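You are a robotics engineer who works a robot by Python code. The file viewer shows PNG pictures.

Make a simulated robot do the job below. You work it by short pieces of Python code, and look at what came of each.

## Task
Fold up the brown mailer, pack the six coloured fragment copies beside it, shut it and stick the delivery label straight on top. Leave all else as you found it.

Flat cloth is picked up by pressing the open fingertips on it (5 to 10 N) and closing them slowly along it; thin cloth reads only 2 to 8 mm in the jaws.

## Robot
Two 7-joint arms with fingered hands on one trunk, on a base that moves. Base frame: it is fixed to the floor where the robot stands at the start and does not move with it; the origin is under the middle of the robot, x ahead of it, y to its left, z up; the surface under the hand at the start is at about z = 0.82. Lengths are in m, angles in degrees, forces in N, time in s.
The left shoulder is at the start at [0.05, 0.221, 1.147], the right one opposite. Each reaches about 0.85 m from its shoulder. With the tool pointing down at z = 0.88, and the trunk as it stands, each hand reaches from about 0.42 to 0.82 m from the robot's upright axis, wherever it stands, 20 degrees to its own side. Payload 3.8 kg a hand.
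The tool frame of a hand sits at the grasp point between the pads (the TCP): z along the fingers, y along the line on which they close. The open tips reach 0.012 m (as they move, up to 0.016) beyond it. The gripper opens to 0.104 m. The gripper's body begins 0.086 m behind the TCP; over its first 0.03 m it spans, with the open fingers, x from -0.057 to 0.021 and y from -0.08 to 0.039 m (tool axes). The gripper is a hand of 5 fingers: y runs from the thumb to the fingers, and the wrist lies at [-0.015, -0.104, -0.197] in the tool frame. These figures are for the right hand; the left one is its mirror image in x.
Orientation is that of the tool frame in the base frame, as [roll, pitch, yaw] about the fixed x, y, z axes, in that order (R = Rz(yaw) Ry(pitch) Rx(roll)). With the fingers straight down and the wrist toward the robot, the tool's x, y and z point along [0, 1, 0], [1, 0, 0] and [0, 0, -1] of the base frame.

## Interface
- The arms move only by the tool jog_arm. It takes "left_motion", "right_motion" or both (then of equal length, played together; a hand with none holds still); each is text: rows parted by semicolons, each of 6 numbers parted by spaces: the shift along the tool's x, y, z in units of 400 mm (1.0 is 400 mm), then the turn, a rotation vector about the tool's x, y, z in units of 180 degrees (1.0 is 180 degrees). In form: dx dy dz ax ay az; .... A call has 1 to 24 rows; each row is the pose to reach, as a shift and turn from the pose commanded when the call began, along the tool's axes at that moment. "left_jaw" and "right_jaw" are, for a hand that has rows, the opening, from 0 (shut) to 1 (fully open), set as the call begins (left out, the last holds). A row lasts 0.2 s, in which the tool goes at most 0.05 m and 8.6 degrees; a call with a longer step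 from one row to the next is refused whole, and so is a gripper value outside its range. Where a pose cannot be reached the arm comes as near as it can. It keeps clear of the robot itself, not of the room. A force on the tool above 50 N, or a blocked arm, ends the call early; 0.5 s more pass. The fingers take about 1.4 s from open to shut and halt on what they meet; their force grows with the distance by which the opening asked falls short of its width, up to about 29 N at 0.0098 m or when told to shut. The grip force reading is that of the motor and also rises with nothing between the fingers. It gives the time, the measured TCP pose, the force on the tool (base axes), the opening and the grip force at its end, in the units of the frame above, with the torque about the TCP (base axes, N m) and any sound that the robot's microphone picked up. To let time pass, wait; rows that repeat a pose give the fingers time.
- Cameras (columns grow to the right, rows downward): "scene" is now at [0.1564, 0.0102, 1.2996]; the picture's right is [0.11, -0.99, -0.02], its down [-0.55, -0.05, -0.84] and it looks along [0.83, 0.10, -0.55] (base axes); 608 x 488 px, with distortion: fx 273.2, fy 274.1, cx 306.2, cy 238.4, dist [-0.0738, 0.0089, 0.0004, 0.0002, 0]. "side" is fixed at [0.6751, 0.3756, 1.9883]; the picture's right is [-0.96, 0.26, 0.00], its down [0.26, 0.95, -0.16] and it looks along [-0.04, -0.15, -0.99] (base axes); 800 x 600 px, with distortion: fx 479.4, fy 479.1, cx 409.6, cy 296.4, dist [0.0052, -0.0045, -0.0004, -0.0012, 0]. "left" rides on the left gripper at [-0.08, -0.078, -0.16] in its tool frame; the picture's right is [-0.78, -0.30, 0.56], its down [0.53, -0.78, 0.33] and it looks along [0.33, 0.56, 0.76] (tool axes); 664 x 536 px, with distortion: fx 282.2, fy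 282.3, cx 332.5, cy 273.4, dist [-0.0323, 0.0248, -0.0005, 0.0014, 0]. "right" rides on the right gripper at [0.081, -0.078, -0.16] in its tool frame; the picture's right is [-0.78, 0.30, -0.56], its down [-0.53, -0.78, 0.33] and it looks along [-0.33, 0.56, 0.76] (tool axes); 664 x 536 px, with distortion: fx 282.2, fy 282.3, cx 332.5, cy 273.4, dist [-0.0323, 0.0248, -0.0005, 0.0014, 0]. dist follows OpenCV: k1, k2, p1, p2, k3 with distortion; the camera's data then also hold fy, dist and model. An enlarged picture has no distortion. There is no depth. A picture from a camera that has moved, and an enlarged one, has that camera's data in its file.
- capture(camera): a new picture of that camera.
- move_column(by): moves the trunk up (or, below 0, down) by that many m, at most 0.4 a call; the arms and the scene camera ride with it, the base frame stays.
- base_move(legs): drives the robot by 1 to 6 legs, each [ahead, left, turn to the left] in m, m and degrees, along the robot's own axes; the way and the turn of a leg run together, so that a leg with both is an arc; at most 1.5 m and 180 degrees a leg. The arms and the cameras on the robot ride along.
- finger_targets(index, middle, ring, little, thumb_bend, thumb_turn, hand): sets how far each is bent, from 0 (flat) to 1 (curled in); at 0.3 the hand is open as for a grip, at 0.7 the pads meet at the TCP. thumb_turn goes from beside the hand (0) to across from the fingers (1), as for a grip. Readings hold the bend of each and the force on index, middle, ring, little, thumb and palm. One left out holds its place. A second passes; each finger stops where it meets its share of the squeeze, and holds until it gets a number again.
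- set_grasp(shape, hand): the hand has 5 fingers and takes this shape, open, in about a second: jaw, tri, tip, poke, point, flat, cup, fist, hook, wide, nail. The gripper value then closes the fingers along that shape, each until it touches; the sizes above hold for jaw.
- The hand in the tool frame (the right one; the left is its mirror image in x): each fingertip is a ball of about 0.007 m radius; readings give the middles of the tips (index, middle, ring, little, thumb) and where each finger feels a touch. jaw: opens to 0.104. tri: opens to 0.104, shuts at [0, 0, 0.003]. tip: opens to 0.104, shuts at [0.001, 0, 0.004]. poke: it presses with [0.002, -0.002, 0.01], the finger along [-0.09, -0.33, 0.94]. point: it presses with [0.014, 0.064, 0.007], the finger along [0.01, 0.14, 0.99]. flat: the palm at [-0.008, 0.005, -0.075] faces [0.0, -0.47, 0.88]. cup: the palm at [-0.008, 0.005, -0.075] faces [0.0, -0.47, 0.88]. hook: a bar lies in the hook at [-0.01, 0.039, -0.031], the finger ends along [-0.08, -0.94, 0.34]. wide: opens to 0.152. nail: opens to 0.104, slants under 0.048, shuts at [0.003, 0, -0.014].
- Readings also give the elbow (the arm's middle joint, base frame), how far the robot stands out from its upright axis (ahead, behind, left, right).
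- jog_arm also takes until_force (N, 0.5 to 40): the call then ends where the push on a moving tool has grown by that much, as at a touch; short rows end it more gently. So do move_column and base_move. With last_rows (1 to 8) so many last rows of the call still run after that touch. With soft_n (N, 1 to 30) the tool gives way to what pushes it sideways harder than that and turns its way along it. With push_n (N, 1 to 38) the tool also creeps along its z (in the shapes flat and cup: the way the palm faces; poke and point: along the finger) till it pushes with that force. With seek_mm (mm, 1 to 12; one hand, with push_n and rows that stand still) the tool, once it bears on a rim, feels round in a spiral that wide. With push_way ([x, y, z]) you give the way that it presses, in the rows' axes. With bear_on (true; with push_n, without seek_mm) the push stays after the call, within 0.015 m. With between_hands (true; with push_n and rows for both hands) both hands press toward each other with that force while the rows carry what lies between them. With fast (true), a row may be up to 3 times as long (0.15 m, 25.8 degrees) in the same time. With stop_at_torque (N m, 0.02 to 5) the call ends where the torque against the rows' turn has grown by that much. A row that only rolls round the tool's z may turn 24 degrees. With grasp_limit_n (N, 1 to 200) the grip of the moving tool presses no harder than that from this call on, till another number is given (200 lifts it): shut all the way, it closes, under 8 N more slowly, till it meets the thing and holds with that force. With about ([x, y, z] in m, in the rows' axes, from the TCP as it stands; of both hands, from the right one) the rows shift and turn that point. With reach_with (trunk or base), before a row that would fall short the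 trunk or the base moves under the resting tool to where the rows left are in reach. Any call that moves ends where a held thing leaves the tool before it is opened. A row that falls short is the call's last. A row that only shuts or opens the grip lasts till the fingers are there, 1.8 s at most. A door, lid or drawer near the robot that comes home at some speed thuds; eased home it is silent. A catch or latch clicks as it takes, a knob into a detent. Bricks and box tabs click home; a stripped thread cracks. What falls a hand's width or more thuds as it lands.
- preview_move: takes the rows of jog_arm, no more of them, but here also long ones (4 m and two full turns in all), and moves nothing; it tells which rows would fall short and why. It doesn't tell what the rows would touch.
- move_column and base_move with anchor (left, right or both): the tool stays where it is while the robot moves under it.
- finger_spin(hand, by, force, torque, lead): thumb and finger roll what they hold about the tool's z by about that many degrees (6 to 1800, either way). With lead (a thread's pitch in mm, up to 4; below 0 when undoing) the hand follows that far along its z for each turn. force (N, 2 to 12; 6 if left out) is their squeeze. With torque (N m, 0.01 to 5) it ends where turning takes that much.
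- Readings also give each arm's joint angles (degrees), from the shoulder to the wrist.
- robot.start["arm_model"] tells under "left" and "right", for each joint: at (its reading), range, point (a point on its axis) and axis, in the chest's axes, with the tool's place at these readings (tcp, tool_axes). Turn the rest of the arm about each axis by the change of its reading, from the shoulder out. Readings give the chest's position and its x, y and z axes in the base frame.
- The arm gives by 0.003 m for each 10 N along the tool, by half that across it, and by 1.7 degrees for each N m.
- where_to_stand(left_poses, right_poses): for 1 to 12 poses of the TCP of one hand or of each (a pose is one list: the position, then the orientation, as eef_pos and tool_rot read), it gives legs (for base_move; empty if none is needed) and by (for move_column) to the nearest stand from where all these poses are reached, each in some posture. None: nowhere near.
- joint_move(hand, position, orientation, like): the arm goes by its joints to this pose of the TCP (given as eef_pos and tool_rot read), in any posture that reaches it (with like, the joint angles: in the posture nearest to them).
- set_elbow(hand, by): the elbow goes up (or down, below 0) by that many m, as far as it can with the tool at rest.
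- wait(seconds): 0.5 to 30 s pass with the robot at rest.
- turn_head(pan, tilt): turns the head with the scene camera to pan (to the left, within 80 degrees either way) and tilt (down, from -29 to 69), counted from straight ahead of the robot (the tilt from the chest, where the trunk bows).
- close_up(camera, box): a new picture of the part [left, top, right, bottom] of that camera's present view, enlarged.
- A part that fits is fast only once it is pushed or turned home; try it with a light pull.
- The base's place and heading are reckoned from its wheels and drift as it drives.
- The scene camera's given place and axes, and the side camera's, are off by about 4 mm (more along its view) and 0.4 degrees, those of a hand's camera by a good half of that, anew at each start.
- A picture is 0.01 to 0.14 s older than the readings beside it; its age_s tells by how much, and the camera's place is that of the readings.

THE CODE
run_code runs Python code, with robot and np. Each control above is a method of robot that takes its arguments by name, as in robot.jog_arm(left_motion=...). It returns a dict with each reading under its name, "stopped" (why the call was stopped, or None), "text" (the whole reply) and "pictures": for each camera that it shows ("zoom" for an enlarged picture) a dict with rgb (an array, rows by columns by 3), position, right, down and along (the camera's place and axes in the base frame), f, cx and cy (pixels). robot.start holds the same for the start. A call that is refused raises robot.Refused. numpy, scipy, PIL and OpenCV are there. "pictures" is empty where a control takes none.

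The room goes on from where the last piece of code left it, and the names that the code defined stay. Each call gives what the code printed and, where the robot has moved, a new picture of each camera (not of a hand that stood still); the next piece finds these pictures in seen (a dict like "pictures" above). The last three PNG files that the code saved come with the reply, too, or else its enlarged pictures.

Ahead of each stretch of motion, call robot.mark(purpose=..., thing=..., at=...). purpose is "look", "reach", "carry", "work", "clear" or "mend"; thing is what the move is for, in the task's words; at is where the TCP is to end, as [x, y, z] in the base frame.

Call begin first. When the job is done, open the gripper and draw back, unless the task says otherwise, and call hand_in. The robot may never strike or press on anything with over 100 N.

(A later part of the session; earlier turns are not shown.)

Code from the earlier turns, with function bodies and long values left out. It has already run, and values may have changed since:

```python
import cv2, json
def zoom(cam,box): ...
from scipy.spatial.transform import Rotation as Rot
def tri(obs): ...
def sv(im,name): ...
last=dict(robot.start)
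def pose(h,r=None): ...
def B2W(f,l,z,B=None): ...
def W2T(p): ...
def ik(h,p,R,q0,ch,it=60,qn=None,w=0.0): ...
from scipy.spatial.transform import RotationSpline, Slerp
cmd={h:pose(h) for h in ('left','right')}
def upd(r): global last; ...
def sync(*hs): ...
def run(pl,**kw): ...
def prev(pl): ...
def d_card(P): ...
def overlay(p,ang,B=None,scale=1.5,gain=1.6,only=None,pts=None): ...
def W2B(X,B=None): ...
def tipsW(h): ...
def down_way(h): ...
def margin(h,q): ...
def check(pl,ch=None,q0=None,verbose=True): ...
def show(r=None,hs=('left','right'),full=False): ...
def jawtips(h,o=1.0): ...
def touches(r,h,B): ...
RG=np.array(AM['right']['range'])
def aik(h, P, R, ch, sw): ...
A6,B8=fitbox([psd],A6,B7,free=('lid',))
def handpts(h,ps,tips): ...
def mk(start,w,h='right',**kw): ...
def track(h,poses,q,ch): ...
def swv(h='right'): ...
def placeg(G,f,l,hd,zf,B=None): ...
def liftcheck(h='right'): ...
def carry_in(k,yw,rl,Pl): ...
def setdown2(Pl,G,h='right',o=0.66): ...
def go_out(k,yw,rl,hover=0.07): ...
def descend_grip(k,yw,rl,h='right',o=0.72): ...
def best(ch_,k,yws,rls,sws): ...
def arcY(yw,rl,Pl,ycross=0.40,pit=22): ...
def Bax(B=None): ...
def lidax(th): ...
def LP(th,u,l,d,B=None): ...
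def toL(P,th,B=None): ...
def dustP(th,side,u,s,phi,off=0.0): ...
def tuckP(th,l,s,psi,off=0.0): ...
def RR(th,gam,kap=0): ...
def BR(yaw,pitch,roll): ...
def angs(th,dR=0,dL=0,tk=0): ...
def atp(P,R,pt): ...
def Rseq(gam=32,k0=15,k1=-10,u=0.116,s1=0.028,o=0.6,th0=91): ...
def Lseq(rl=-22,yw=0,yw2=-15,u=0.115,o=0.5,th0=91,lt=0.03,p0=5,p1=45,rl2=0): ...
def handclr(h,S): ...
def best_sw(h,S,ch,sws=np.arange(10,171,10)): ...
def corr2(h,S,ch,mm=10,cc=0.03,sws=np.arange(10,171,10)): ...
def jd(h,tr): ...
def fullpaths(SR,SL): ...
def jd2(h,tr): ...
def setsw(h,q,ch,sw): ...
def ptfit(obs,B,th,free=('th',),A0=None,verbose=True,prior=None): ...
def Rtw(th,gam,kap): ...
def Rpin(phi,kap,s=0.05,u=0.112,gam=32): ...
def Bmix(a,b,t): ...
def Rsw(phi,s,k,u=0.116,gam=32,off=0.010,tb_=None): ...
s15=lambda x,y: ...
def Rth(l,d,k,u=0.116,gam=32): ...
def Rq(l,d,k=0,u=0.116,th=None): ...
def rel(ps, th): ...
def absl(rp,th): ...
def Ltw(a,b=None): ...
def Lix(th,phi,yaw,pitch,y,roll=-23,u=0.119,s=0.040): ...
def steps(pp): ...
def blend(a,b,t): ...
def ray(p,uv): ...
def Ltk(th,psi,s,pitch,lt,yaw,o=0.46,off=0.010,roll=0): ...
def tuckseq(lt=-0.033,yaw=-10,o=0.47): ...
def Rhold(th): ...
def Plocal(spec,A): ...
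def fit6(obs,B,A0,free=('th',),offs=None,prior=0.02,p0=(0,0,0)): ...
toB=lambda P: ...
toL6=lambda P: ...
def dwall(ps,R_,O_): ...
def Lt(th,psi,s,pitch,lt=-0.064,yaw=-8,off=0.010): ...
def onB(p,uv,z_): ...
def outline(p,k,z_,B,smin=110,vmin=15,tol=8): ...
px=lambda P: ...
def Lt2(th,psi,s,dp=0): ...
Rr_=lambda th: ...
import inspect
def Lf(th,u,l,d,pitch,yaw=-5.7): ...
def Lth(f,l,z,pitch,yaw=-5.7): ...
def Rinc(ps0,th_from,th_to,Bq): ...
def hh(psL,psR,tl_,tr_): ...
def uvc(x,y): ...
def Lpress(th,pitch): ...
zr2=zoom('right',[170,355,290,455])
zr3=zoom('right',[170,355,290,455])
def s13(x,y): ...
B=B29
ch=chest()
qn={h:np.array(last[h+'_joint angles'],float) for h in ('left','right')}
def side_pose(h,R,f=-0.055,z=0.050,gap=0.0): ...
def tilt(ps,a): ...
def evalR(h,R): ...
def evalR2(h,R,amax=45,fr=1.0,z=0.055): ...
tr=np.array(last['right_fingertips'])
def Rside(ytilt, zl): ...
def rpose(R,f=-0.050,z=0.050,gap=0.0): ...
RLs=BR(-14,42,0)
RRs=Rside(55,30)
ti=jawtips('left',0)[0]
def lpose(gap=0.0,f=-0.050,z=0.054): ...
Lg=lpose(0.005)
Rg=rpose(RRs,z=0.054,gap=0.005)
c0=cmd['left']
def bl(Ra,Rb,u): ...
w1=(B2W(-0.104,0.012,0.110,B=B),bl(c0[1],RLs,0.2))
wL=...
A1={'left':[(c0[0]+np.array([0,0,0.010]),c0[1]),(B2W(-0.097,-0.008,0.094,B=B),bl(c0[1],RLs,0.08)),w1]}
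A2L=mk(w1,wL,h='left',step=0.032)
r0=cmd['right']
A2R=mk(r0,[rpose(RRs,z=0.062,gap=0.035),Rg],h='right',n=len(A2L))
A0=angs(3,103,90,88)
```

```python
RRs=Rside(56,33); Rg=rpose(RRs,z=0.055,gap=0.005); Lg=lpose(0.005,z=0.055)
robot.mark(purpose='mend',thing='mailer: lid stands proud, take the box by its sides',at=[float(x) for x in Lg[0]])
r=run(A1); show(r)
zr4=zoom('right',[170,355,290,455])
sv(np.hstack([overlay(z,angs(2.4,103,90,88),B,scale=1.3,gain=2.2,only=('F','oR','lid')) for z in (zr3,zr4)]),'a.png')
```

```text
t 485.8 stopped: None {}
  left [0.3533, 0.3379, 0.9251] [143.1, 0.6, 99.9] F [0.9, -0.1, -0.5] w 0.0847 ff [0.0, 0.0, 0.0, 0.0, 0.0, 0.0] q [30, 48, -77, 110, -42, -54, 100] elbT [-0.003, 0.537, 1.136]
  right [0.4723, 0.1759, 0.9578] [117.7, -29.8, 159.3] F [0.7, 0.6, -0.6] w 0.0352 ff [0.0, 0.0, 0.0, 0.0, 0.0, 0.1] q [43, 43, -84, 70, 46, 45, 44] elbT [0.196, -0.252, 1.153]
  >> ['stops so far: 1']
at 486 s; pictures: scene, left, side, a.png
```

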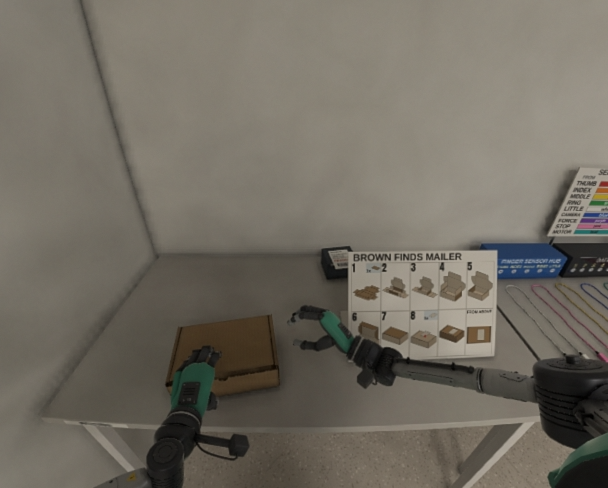

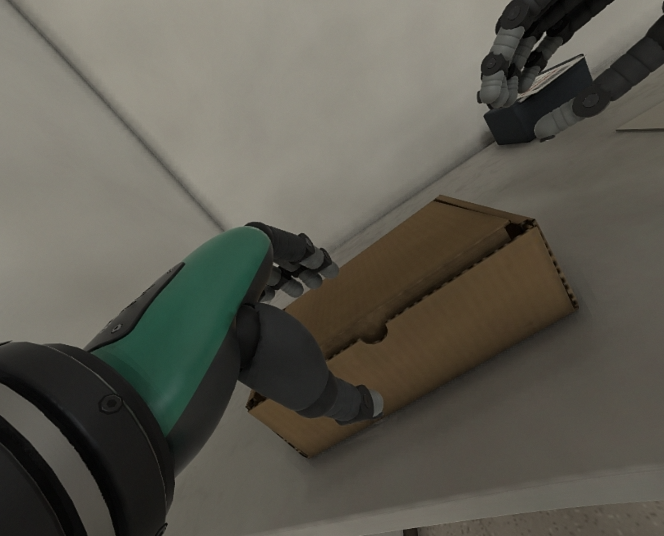

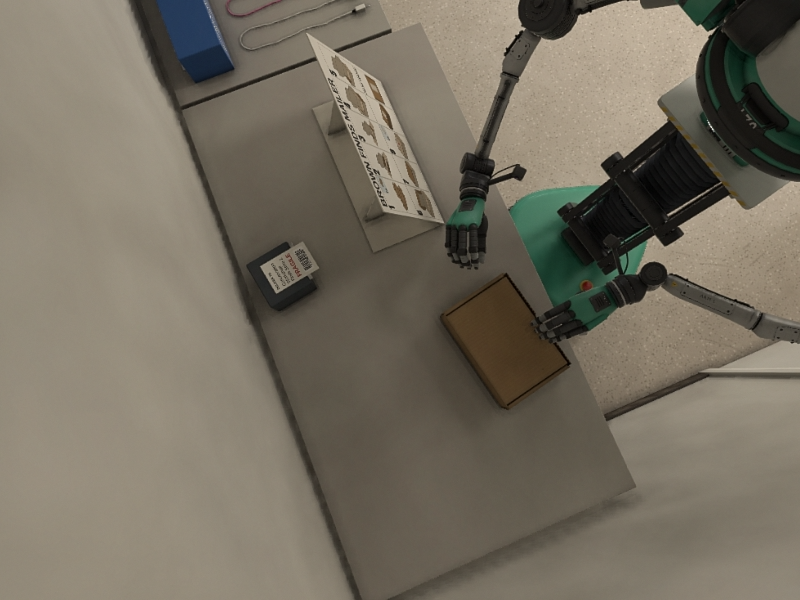

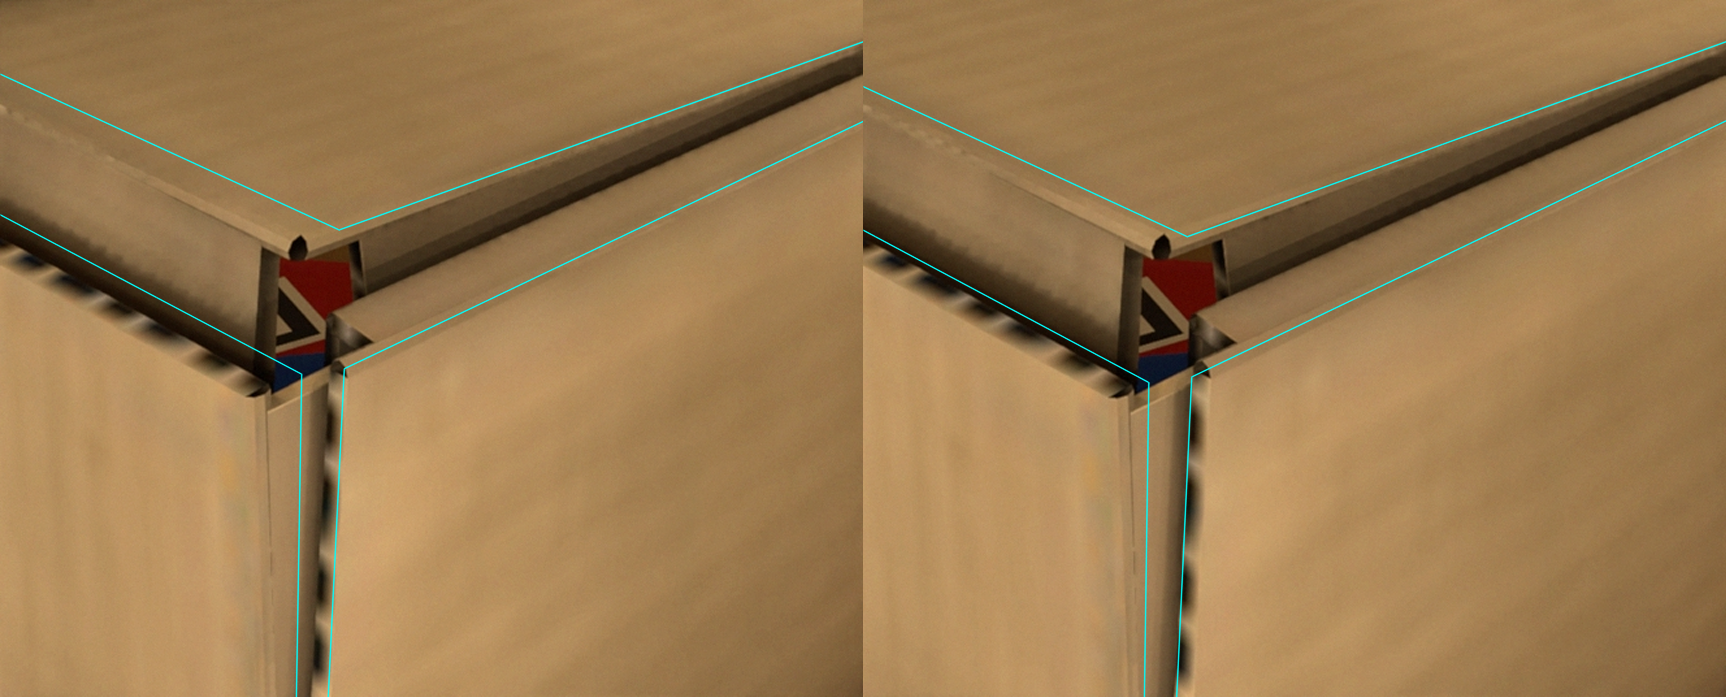

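```python
def reg(a,b,box):
    A=cv2.GaussianBlur(cv2.cvtColor(np.asarray(a['rgb']),cv2.COLOR_RGB2GRAY).astype('float32'),(0,0),1.5); Bq=cv2.GaussianBlur(cv2.cvtColor(np.asarray(b['rgb']),cv2.COLOR_RGB2GRAY).astype('float32'),(0,0),1.5)
    x0,y0,x1,y1=box; W=np.array([[1,0,x0],[0,1,y0]],'float32')
    cc,W=cv2.findTransformECC(A[y0:y1,x0:x1],Bq,W,cv2.MOTION_TRANSLATION,(cv2.TERM_CRITERIA_EPS|cv2.TERM_CRITERIA_COUNT,200,1e-7),None,1)
    return np.round(W[:,2]-[x0,y0],2),round(cc,4)
zr5=zoom('right',[170,355,290,455])
for nm,(a,b) in dict(first_to_16N=(zr2,zr3),pressed_to_released=(zr3,zr4),again=(zr4,zr5)).items():
    try: print(nm,'lid',reg(a,b,(190,165,285,205)),'wall',reg(a,b,(235,300,290,420)),'front',reg(a,b,(60,225,200,315)),'red',reg(a,b,(215,208,250,270)))
    except Exception as e: print(nm,e)
print(zr3['f']/0.235/1000,'px per mm')
```

```text
first_to_16N lid (array([-10.86,   4.19]), 0.9983) wall (array([-11.57,   5.42]), 0.999) front (array([-11.97,   4.16]), 0.9992) red (array([-4.09,  1.56]), 0.8734)
pressed_to_released lid (array([ 0.29, -0.88]), 0.9985) wall (array([0.14, 0.77]), 0.9998) front (array([-0.06,  0.66]), 0.9992) red (array([-0.08,  0.  ]), 0.9996)
again lid (array([0.01, 0.01]), 0.9999) wall (array([0.02, 0.01]), 0.9999) front (array([ 0.02, -0.01]), 0.9999) red (array([ 0.  , -0.01]), 0.9998)
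6.313191489361702 px per mm
at 486 s; pictures: 1002_zoom.png
```

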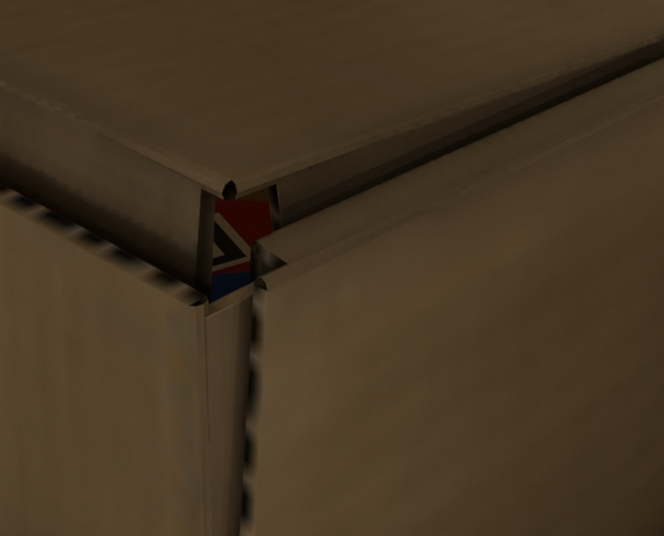

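```python
robot.mark(purpose='look',thing='lid of the mailer (does it stay down)',at=[float(x) for x in pose('left')[0]])
r=upd(robot.wait(seconds=3))
zr6=zoom('right',[170,355,290,455])
a,b=zr5,zr6
print('lid',reg(a,b,(190,165,285,205)),'wall',reg(a,b,(235,300,290,420)),'front',reg(a,b,(60,225,200,315)),'red',reg(a,b,(215,208,250,270)))
print(r['left_mean force'],r['right_mean force'])
zl5=zoom('left',[300,270,460,400]); sv(overlay(zl5,None,scale=1.5,gain=2.2),'a.png')
```

```text
lid (array([-1.92, -1.7 ]), 0.9988) wall (array([-1.92, -2.05]), 0.9992) front (array([-1.85, -1.7 ]), 0.9997) red (array([-1.03, -1.01]), 0.9976)
[-0.01, -0.03, -0.14] [0.05, -0.05, 0.14]
at 489 s; pictures: scene, side, a.png
```

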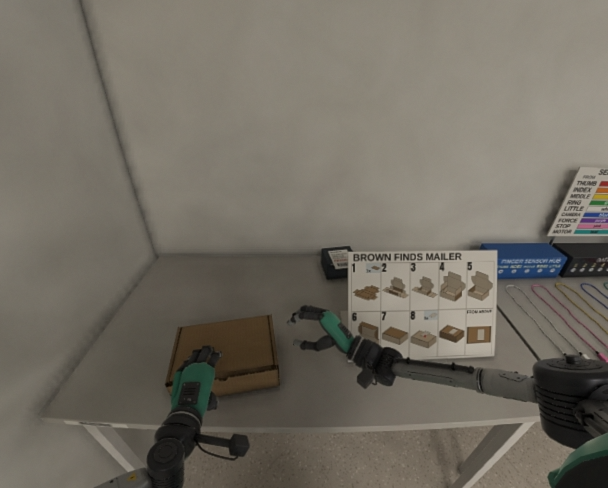

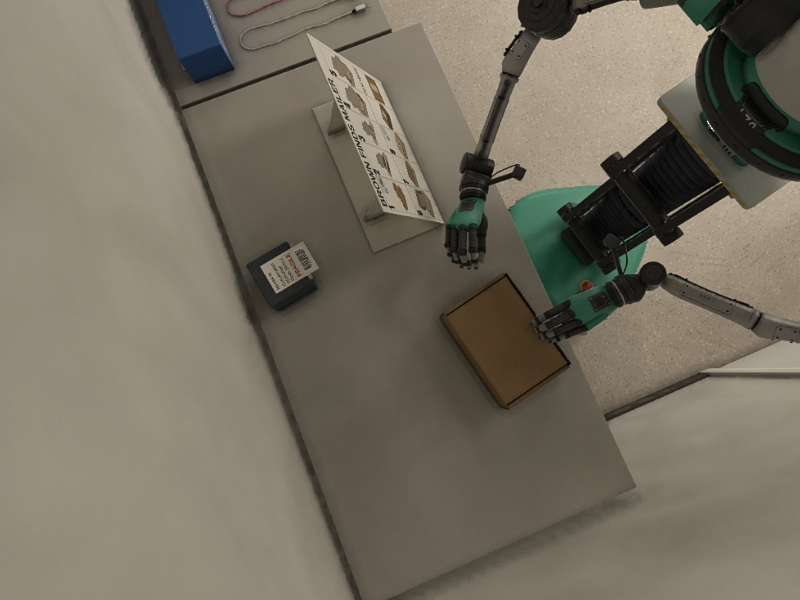

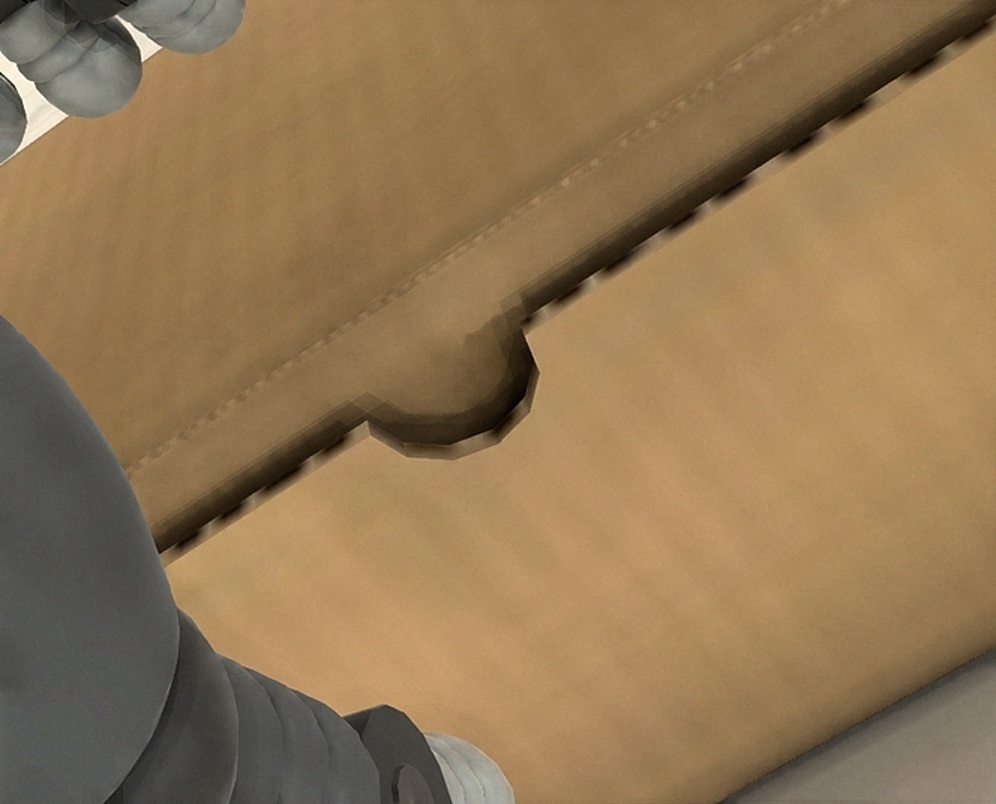

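```python
sync()
zr7=zoom('right',[85,350,165,415]); sv(overlay(zr7,None,scale=1.5,gain=2.4),'a.png')
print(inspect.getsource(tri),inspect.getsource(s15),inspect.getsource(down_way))
```

```text
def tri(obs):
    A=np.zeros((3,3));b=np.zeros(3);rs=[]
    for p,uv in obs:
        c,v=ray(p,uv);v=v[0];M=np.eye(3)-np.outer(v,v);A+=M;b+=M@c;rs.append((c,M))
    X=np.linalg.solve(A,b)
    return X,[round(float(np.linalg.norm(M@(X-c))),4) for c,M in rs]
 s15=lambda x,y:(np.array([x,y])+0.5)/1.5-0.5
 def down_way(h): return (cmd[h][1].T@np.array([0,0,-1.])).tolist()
at 489 s; pictures: a.png
```

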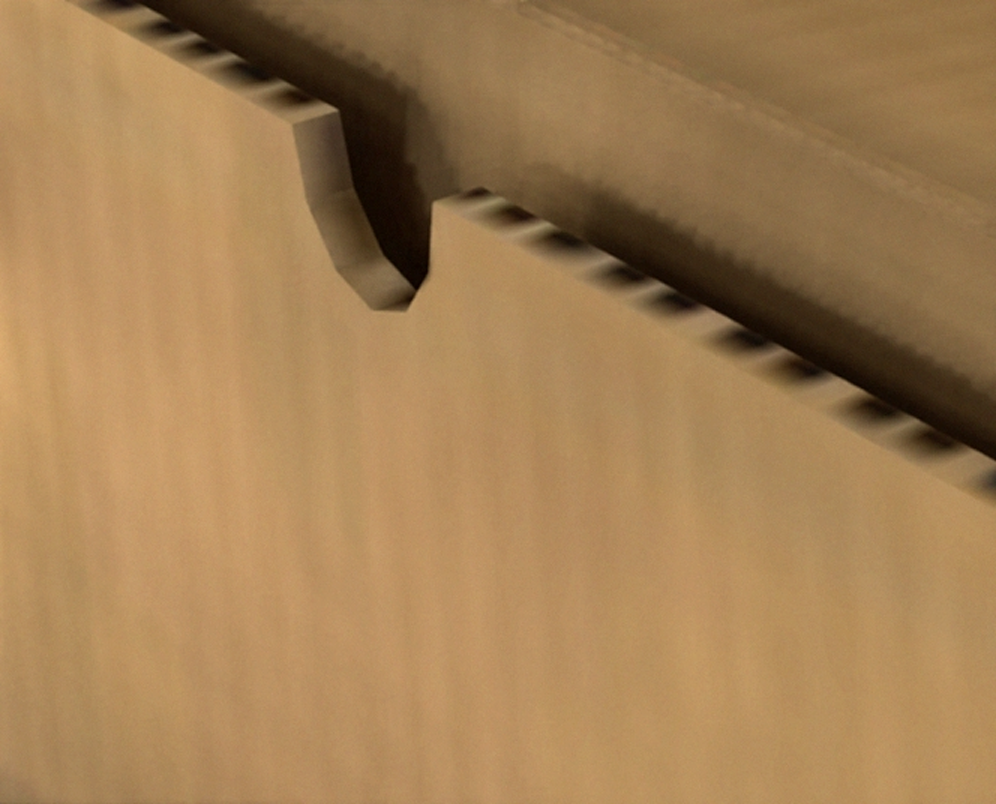

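```python
for nm,ul,ur in (('notch L',(368,425),(293,125)),('notch R',(524,330),(433,202)),('bottom',(500,441),(406,311))):
    X,e=tri([(zl5,s15(*ul)),(zr7,s15(*ur))]); print(nm,np.round(W2B(X,B)*1000,1),e)
# lid front edge line: intersect planes
def plane(p,u1,u2):
    c,v=ray(p,np.array([u1,u2])); n=np.cross(v[0],v[1]); return c,n/np.linalg.norm(n)
c1,n1=plane(zl5,s15(130,468),s15(850,2)); c2,n2=plane(zr7,s15(525,3),s15(990,222))
for l in (-0.03,0,0.02):
    A=np.array([n1,n2,Bax()[:,1]]); X=np.linalg.solve(A,[n1@c1,n2@c2,Bax()[:,1]@B2W(0,l,0,B=B)]); print(np.round(W2B(X,B)*1000,1))
print(np.round(W2B(tipsW('left'),B)*1000,1),np.round(W2B(tipsW('right'),B)*1000,1))
```

```text
notch L [-92.2   8.2  82.1] [0.0003, 0.0003]
notch R [-92.6 -14.   82.1] [0.0006, 0.0006]
bottom [-89.7  -2.4  69.9] [0.0012, 0.0012]
[-71.9 -30.   83. ]
[-73.3  -0.   84. ]
[-74.2  20.   84.8]
[[ -62.3   -0.2  130.2]
 [ -59.6   16.4  130.7]
 [ -59.5   33.   133. ]
 [ -66.5   49.5  146.2]
 [-141.4   15.4   72. ]] [[ -23.6 -169.6  157.4]
 [ -12.1 -179.9  149.4]
 [  -1.9 -190.7  143. ]
 [   5.1 -209.3  141.7]
 [ -51.5 -178.6  117.8]]
at 489 s; pictures: none, as the robot has not moved
```

```python
A6['F']=85.5
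tpl=np.array(last['left_fingertips']); tr=np.array(last['right_fingertips'])
cL=cmd['left']; cR=cmd['right']
RLn=BR(-6,42,0)
def Lthumb(f,l,z,R=None): return atp(B2W(f,l,z,B=B),RLn if R is None else R,tpl[4])
RRn=bl(cR[1],RRs,0.35)
def Rthumb(f,l,z): return atp(B2W(f,l,z,B=B),RRn,tr[4])
Lp=mk(cL,[Lthumb(-0.118,0.002,0.084),Lthumb(-0.098,-0.003,0.0855)],h='left',n=6)
Rp=mk(cR,[Rthumb(-0.085,-0.105,0.110),Rthumb(-0.091,-0.082,0.094)],h='right',n=6)
pl={'left':Lp,'right':Rp}; print(steps([cL]+Lp),steps([cR]+Rp))
A0=angs(2.6,103,90,88)
handclr('right',[dict(ps=a,A=A0,o=0.34) for a in Rp]); handclr('left',[dict(ps=a,A=A0,o=0.8) for a in Lp[-2:]+[Lthumb(-0.087,-0.003,0.092)]])
print([hh(a,b,tpl,tr) for a,b in zip(Lp,Rp)],hh(Lthumb(-0.087,-0.003,0.092),Rp[-1],tpl,tr))
print(np.round(W2B(Rp[-1][0]+tr@RRn.T,B)*1000))
check(pl); print(prev(pl)[:40])
```

```text
[(0.005, 0.8), (0.01, 1.7), (0.01, 1.9), (0.01, 0.8), (0.01, 0.0), (0.005, 0.0)] [(0.011, 0.9), (0.022, 1.8), (0.022, 1.9), (0.022, 2.0), (0.021, 0.3), (0.011, 0.0)]
   [0.484 0.124 0.958] wr [ 0.39 -0.08  0.95] {}
   [0.471 0.141 0.956] wr [ 0.37 -0.06  0.95] {'oR': (30, 'thumb'), 'lid': (32, 'thumb'), 'dR': (32, 'thumb'), 'iR': (34, 'thumb')}
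   [0.46  0.159 0.953] wr [ 0.36 -0.04  0.95] {'lid': (17, 'thumb'), 'dR': (17, 'thumb'), 'tuck': (19, 'thumb'), 'oR': (22, 'thumb'), 'iR': (22, 'thumb'), 'F': (25, 'thumb')}
   [0.449 0.178 0.949] wr [ 0.35 -0.02  0.95] {'lid': (11, 'thumb'), 'tuck': (11, 'thumb'), 'dR': (15, 'thumb'), 'F': (19, 'thumb'), 'iR': (20, 'thumb'), 'oR': (21, 'thumb')}
   [0.441 0.195 0.939] wr [ 0.34 -0.    0.94] {'lid': (5, 'thumb'), 'tuck': (5, 'thumb'), 'F': (9, 'thumb'), 'dR': (23, 'f3'), 'iR': (23, 'thumb'), 'oR': (25, 'thumb')}
   [0.437 0.202 0.932] wr [0.33 0.   0.93] {'F': (2, 'thumb'), 'lid': (4, 'thumb'), 'tuck': (4, 'thumb'), 'dR': (15, 'f3'), 'iR': (21, 'f3'), 'oR': (23, 'f3')}
   [0.431 0.28  0.942] wr [0.22 0.28 1.02] {'F': (5, 'thumb'), 'tuck': (14, 'thumb'), 'lid': (15, 'thumb')}
   [0.436 0.28  0.942] wr [0.23 0.28 1.02] {'F': (1, 'thumb'), 'tuck': (9, 'thumb'), 'lid': (10, 'thumb')}
   [0.447 0.282 0.948] wr [0.24 0.28 1.02] {'lid': (-1, 'thumb'), 'tuck': (-1, 'thumb'), 'F': (5, 'thumb')}
[(147, 'f0', 'f0'), (121, 'f0', 'f0'), (96, 'f0', 'f0'), (74, 'f0', 'f0'), (59, 'f0', 'f0'), (57, 'f0', 'f0')] (60, 'cam', 'cam')
[[ -59.  -76.  131.]
 [ -49.  -87.  121.]
 [ -40.  -98.  114.]
 [ -34. -116.  111.]
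 [ -91.  -82.   94.]]
6 rows {'ik_left': (-0.0, 5, 0.0), 'lim_left': (34.66, 0), 'ik_right': (-0.0, 5, 0.0), 'lim_right': (56.642, 5), 'wall': (0.157, 0, 'left', 'elbow'), 'backwall': (0.471, 0, 'right', 'f3'), 'card': (0.072, 0, 'right', 'palm2'), 'table': (0.067, 5, 'right', 'j6'), 'hands': (0.057, 5, 'f0', 'f0')} {'left': [32, 41, -76, 103, -45, -54, 101], 'right': [33, 34, -77, 76, 56, 36, 28]}
every row is in reach
left fingertips at
at 489 s; pictures: scene, side
```

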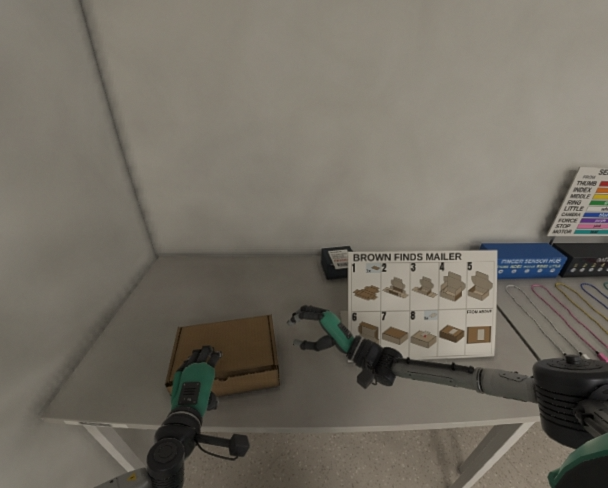

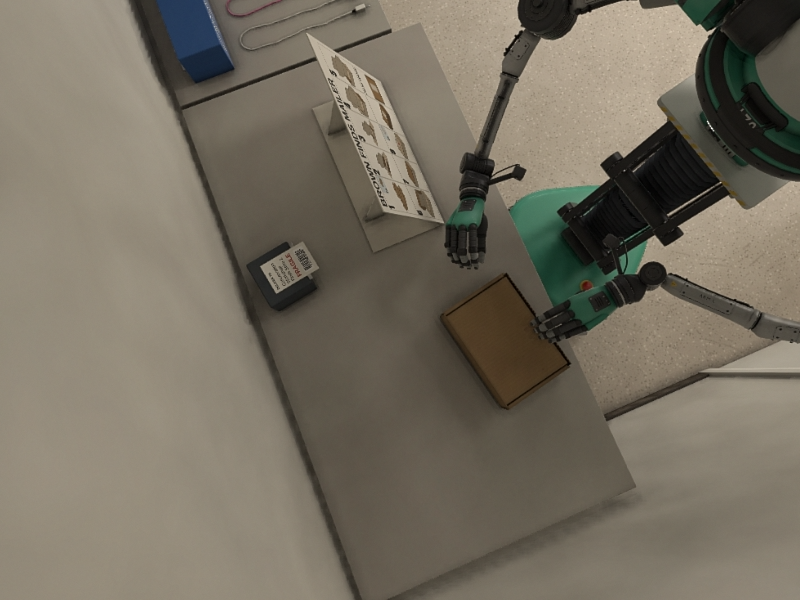

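```python
Lp=mk(cL,[Lthumb(-0.118,0.002,0.084),Lthumb(-0.101,-0.003,0.0855)],h='left',n=7)
Rp=mk(cR,[Rthumb(-0.086,-0.085,0.110),Rthumb(-0.0915,-0.058,0.094)],h='right',n=7)
pl={'left':Lp,'right':Rp}
print(hh(Lthumb(-0.087,-0.003,0.092),Rp[-1],tpl,tr),hh(Lp[-1],Rp[-1],tpl,tr))
t=prev(pl); assert t.startswith('every row')
robot.mark(purpose='mend',thing='lid of the mailer: ease it up at the notch, other thumb holds the front wall',at=[float(x) for x in Lp[-1][0]])
r=run(pl); show(r)
r=run({'right':[cmd['right']]*5},push_n=6,push_way=down_way('right'),bear_on=True); show(r); touches(r,'right',B)
print(np.round(W2B(tipsW('left')[4],B)*1000,1),np.round(W2B(tipsW('right')[4],B)*1000,1))
zl=zoom('left',[300,290,500,450]); zr=zoom('right',[170,330,370,490])
sv(np.hstack([overlay(zl,None,scale=1.3,gain=2.0),overlay(zr,None,scale=1.3,gain=2.0)]),'a.png')
```

```text
(37, 'cam', 'cam') (34, 'cam', 'cam')
t 490.6 stopped: None {}
  left [0.3933, 0.3319, 0.9427] [138.1, 0.2, 100.9] F [-0.3, -0.3, -0.2] w 0.0847 ff [0.0, 0.0, 0.0, 0.0, 0.0, 0.0] q [33, 42, -77, 104, -45, -55, 102] elbT [0.021, 0.52, 1.13]
  right [0.4003, 0.2792, 0.9326] [119.8, -35.7, 155.0] F [0.1, -0.2, -0.1] w 0.0351 ff [0.0, 0.1, 0.1, 0.1, 0.0, 0.1] q [32, 30, -74, 75, 56, 34, 25] elbT [0.17, -0.207, 1.099]
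  >> ['stops so far: 1']
t 492.2 stopped: None {}
  left [0.3928, 0.3316, 0.9428] [138.1, 0.2, 100.9] F [0.3, 0.4, -0.2] w 0.0847 ff [0.0, 0.1, 0.1, 0.0, 0.0, 0.0] q [33, 42, -77, 104, -45, -55, 102] elbT [0.018, 0.517, 1.128]
  right [0.4007, 0.2789, 0.9264] [119.6, -35.8, 155.0] F [-0.1, -1.7, 4.6] w 0.0319 ff [0.0, 0.1, 0.1, 0.0, 5.0, 0.0] q [32, 30, -75, 74, 55, 35, 26] elbT [0.17, -0.2, 1.097]
  >> ['stops so far: 1']
  touch right 4 [-0.0901 -0.0575  0.0815] 5.0
[-102.7   -2.4   86.7] [-89.8 -56.6  90.3]
at 492 s; pictures: scene, right, left, side, a.png
```

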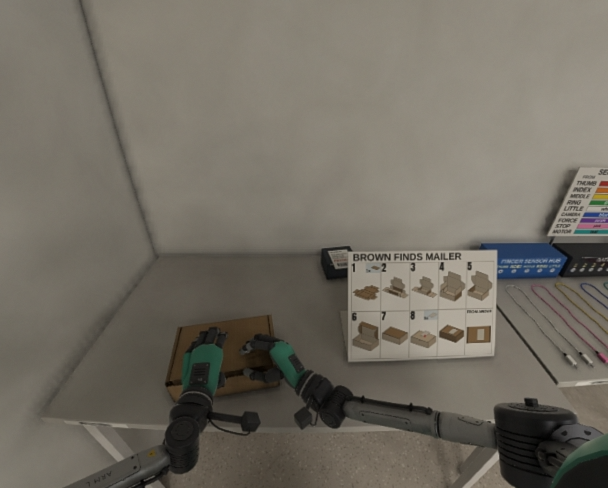

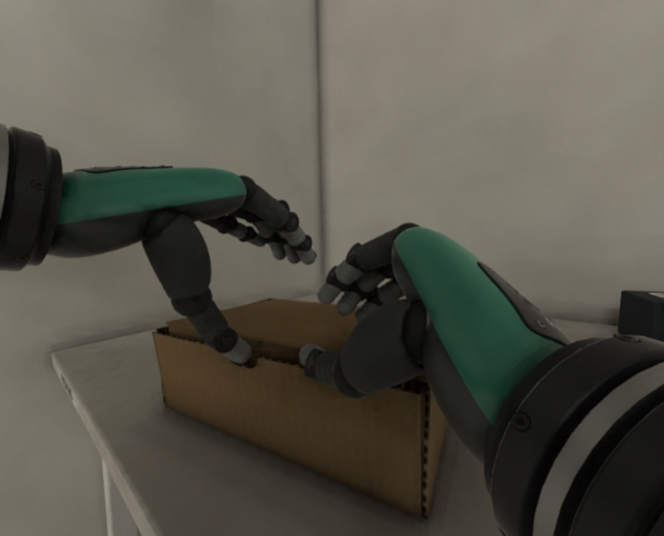

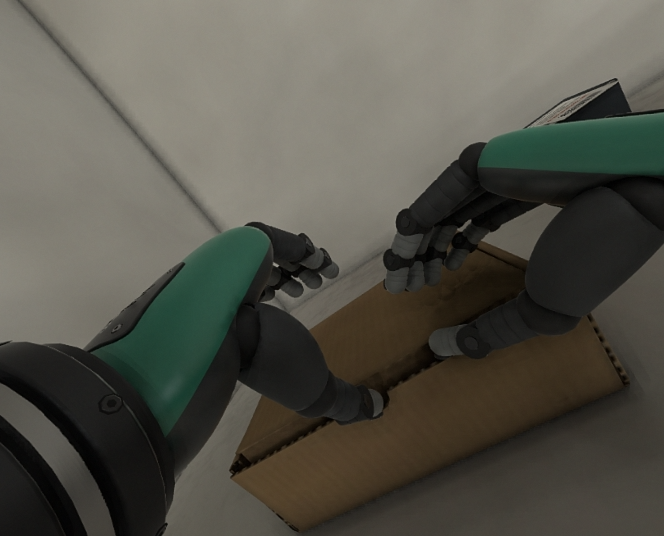

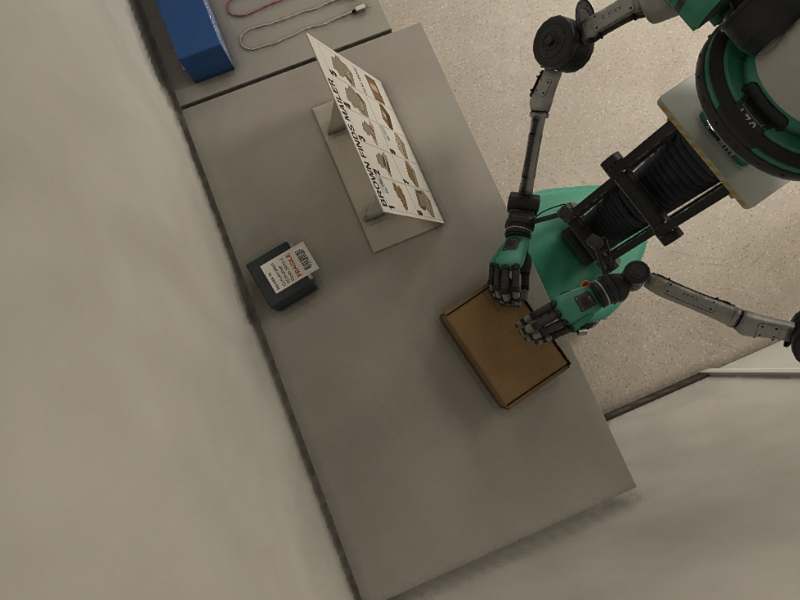

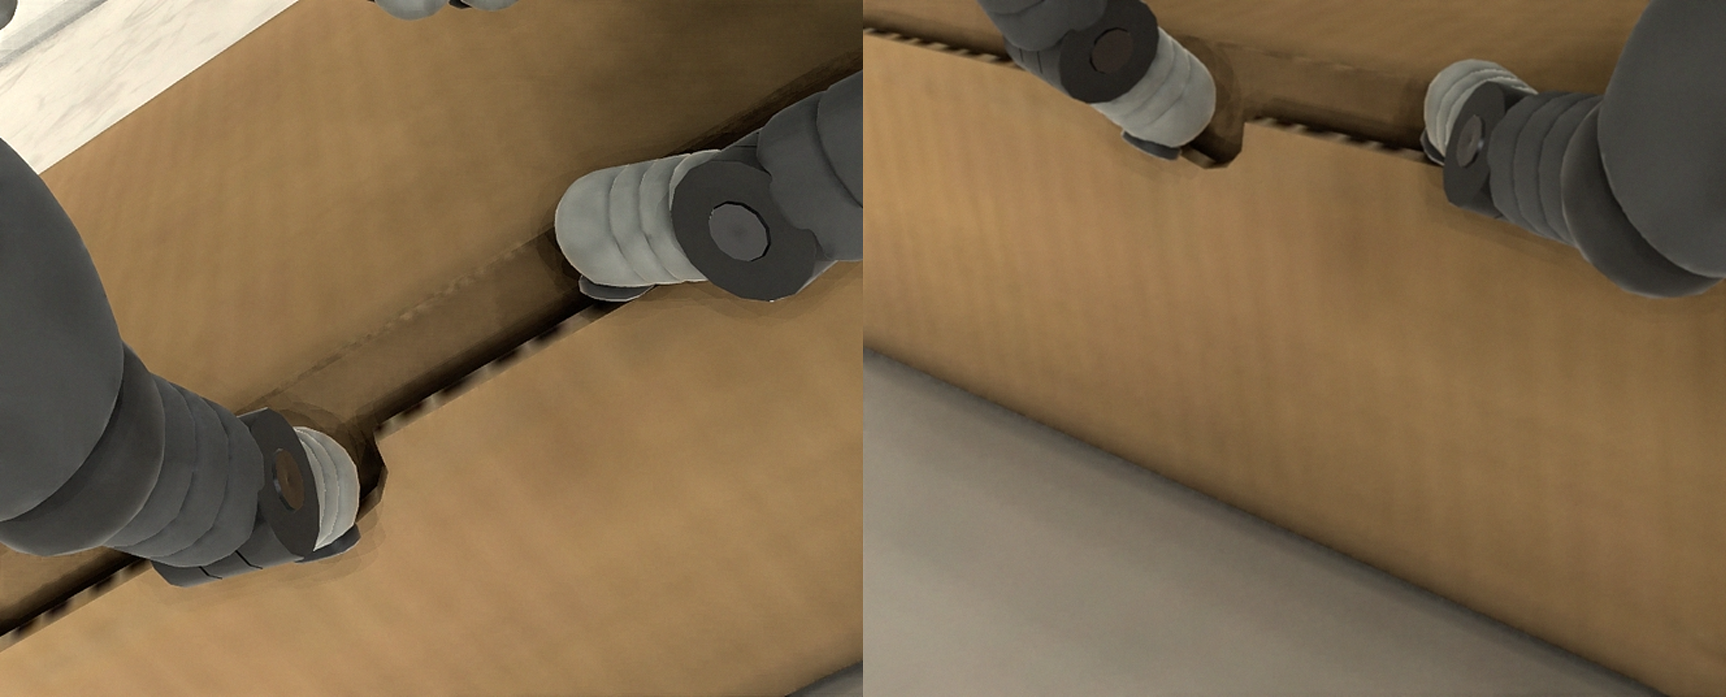

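```python
sync('left'); c0=cmd['left']; F_=Bax()[:,0]; Z_=np.array([0,0,1.])
Lp=[(c0[0]+F_*a-Z_*b,c0[1]) for a,b in ((0.003,0.002),(0.006,0.0022),(0.007,0.0022),(0.007,0.0022),(0.007,0.0022),(0.007,0.0022))]
robot.mark(purpose='mend',thing='tuck flap at the thumb notch',at=[float(x) for x in c0[0]+F_*0.015])
r=run({'left':Lp},push_n=3.5,push_way=(c0[1].T@F_).tolist()); show(r); touches(r,'left',B); touches(r,'right',B)
print(np.round(W2B(tipsW('left')[4],B)*1000,1),np.round(W2B(tipsW('right')[4],B)*1000,1))
zl=zoom('left',[300,290,500,450]); zr=zoom('right',[170,330,370,490]); zrA=zoom('right',[360,350,460,450])
sv(np.hstack([overlay(zl,None,scale=1.3,gain=2.0),overlay(zr,None,scale=1.3,gain=2.0)]),'a.png')
```

```text
t 493.9 stopped: None {}
  left [0.4052, 0.336, 0.9407] [138.2, 0.3, 101.0] F [-1.6, -1.8, 0.0] w 0.0831 ff [0.0, 0.0, 0.0, 0.0, 2.4, 0.0] q [34, 41, -76, 102, -44, -54, 102] elbT [0.028, 0.513, 1.126]
  right [0.3995, 0.2791, 0.9296] [119.2, -35.9, 155.4] F [1.0, 2.3, 6.0] w 0.0341 ff [0.1, 0.1, 0.1, 0.1, 6.5, 0.1] q [32, 30, -75, 74, 55, 35, 26] elbT [0.17, -0.2, 1.097]
  >> ['stops so far: 1']
  touch left 4 [-0.0836 -0.0024  0.0836] 2.4
  touch right 4 [-0.0916 -0.0579  0.0829] 6.5
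[-89.2  -3.1  84.3] [-91.2 -56.6  91.8]
at 494 s; pictures: scene, left, side, a.png
```

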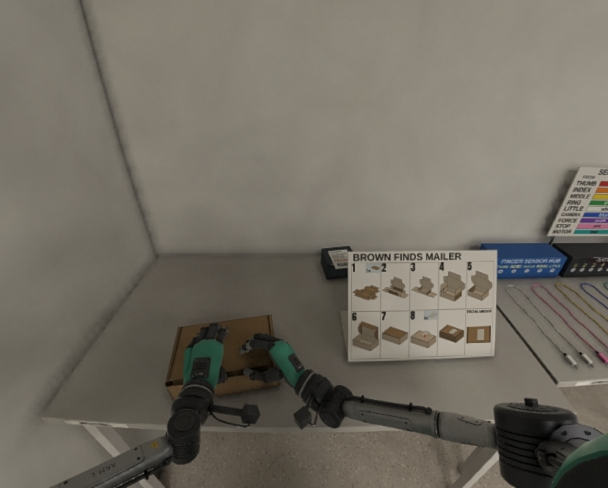

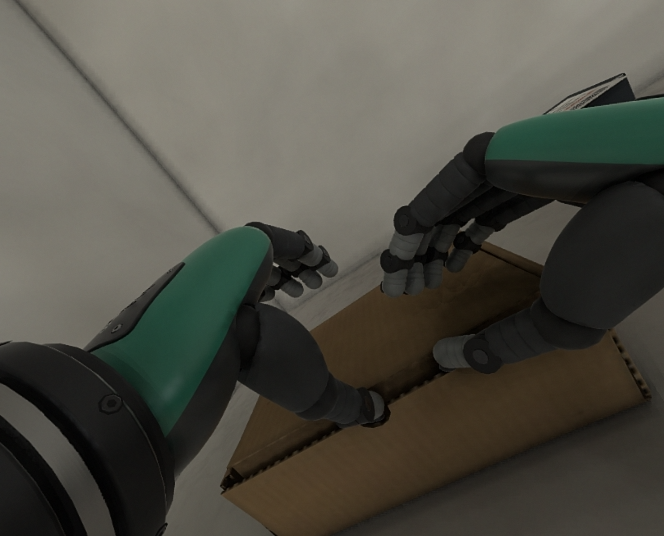

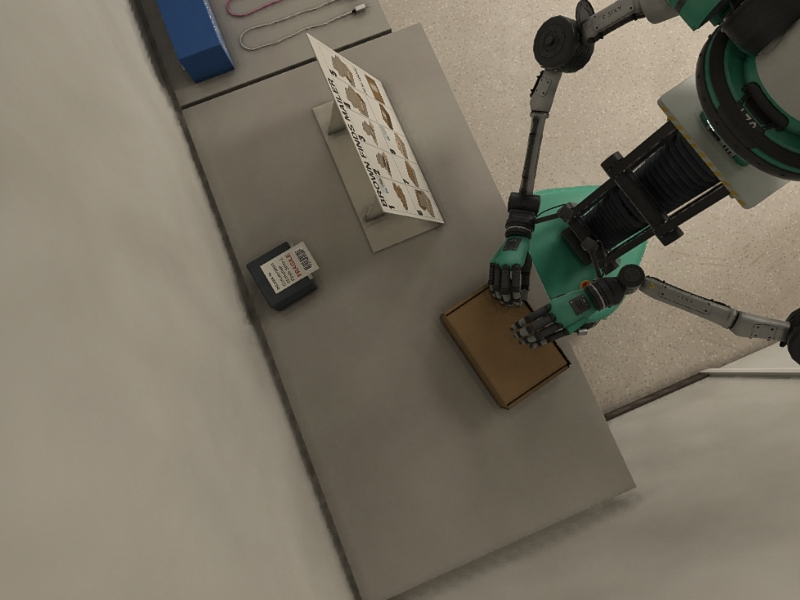

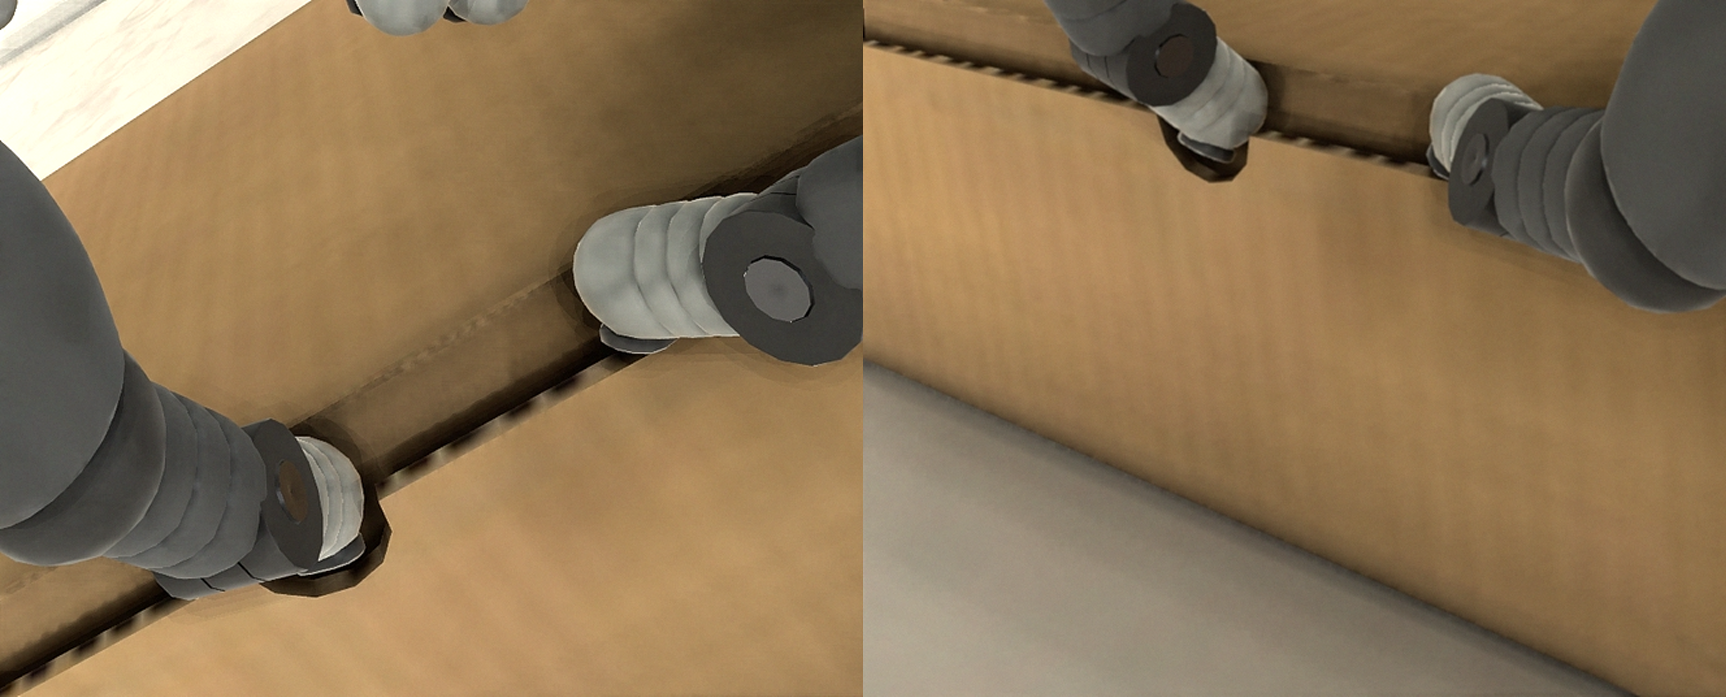

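```python
c0=cmd['left']
Lp=[(c0[0]+Z_*b,c0[1]) for b in (0,0.0015,0.004,0.0065,0.0085)]
robot.mark(purpose='mend',thing='lid of the mailer: ease it up',at=[float(x) for x in Lp[-1][0]])
r=run({'left':Lp},push_n=4.5,push_way=(c0[1].T@F_).tolist()); show(r); touches(r,'left',B); touches(r,'right',B)
print(np.round(W2B(tipsW('left')[4],B)*1000,1),np.round(W2B(tipsW('right')[4],B)*1000,1))
zr8=zoom('right',[130,290,370,490]); zl8=zoom('left',[200,290,500,536])
sv(np.hstack([overlay(zl8,None,scale=1.3,gain=2.0),overlay(zr8,angs(5,103,90,88),B,scale=1.3,gain=2.0,only=('lid','F'))]),'a.png')
```

```text
t 495.4 stopped: None {}
  left [0.4064, 0.3365, 0.9496] [138.2, 0.3, 101.0] F [-3.0, -1.3, 0.8] w 0.0836 ff [0.0, 0.1, 0.0, 0.0, 3.3, 0.0] q [34, 41, -76, 103, -43, -54, 100] elbT [0.028, 0.517, 1.128]
  right [0.402, 0.2789, 0.9292] [119.3, -35.8, 155.1] F [1.7, 0.8, 6.4] w 0.0354 ff [0.0, 0.0, 0.0, 0.0, 6.3, 0.0] q [32, 30, -75, 74, 55, 35, 26] elbT [0.17, -0.2, 1.097]
  >> ['stops so far: 1']
  touch left 4 [-0.0804 -0.0016  0.0939] 3.3
  touch right 4 [-0.0913 -0.0607  0.0811] 6.3
[-87.2  -2.3  94.4] [-89.3 -58.1  89.7]
at 495 s; pictures: scene, left, side, a.png
```

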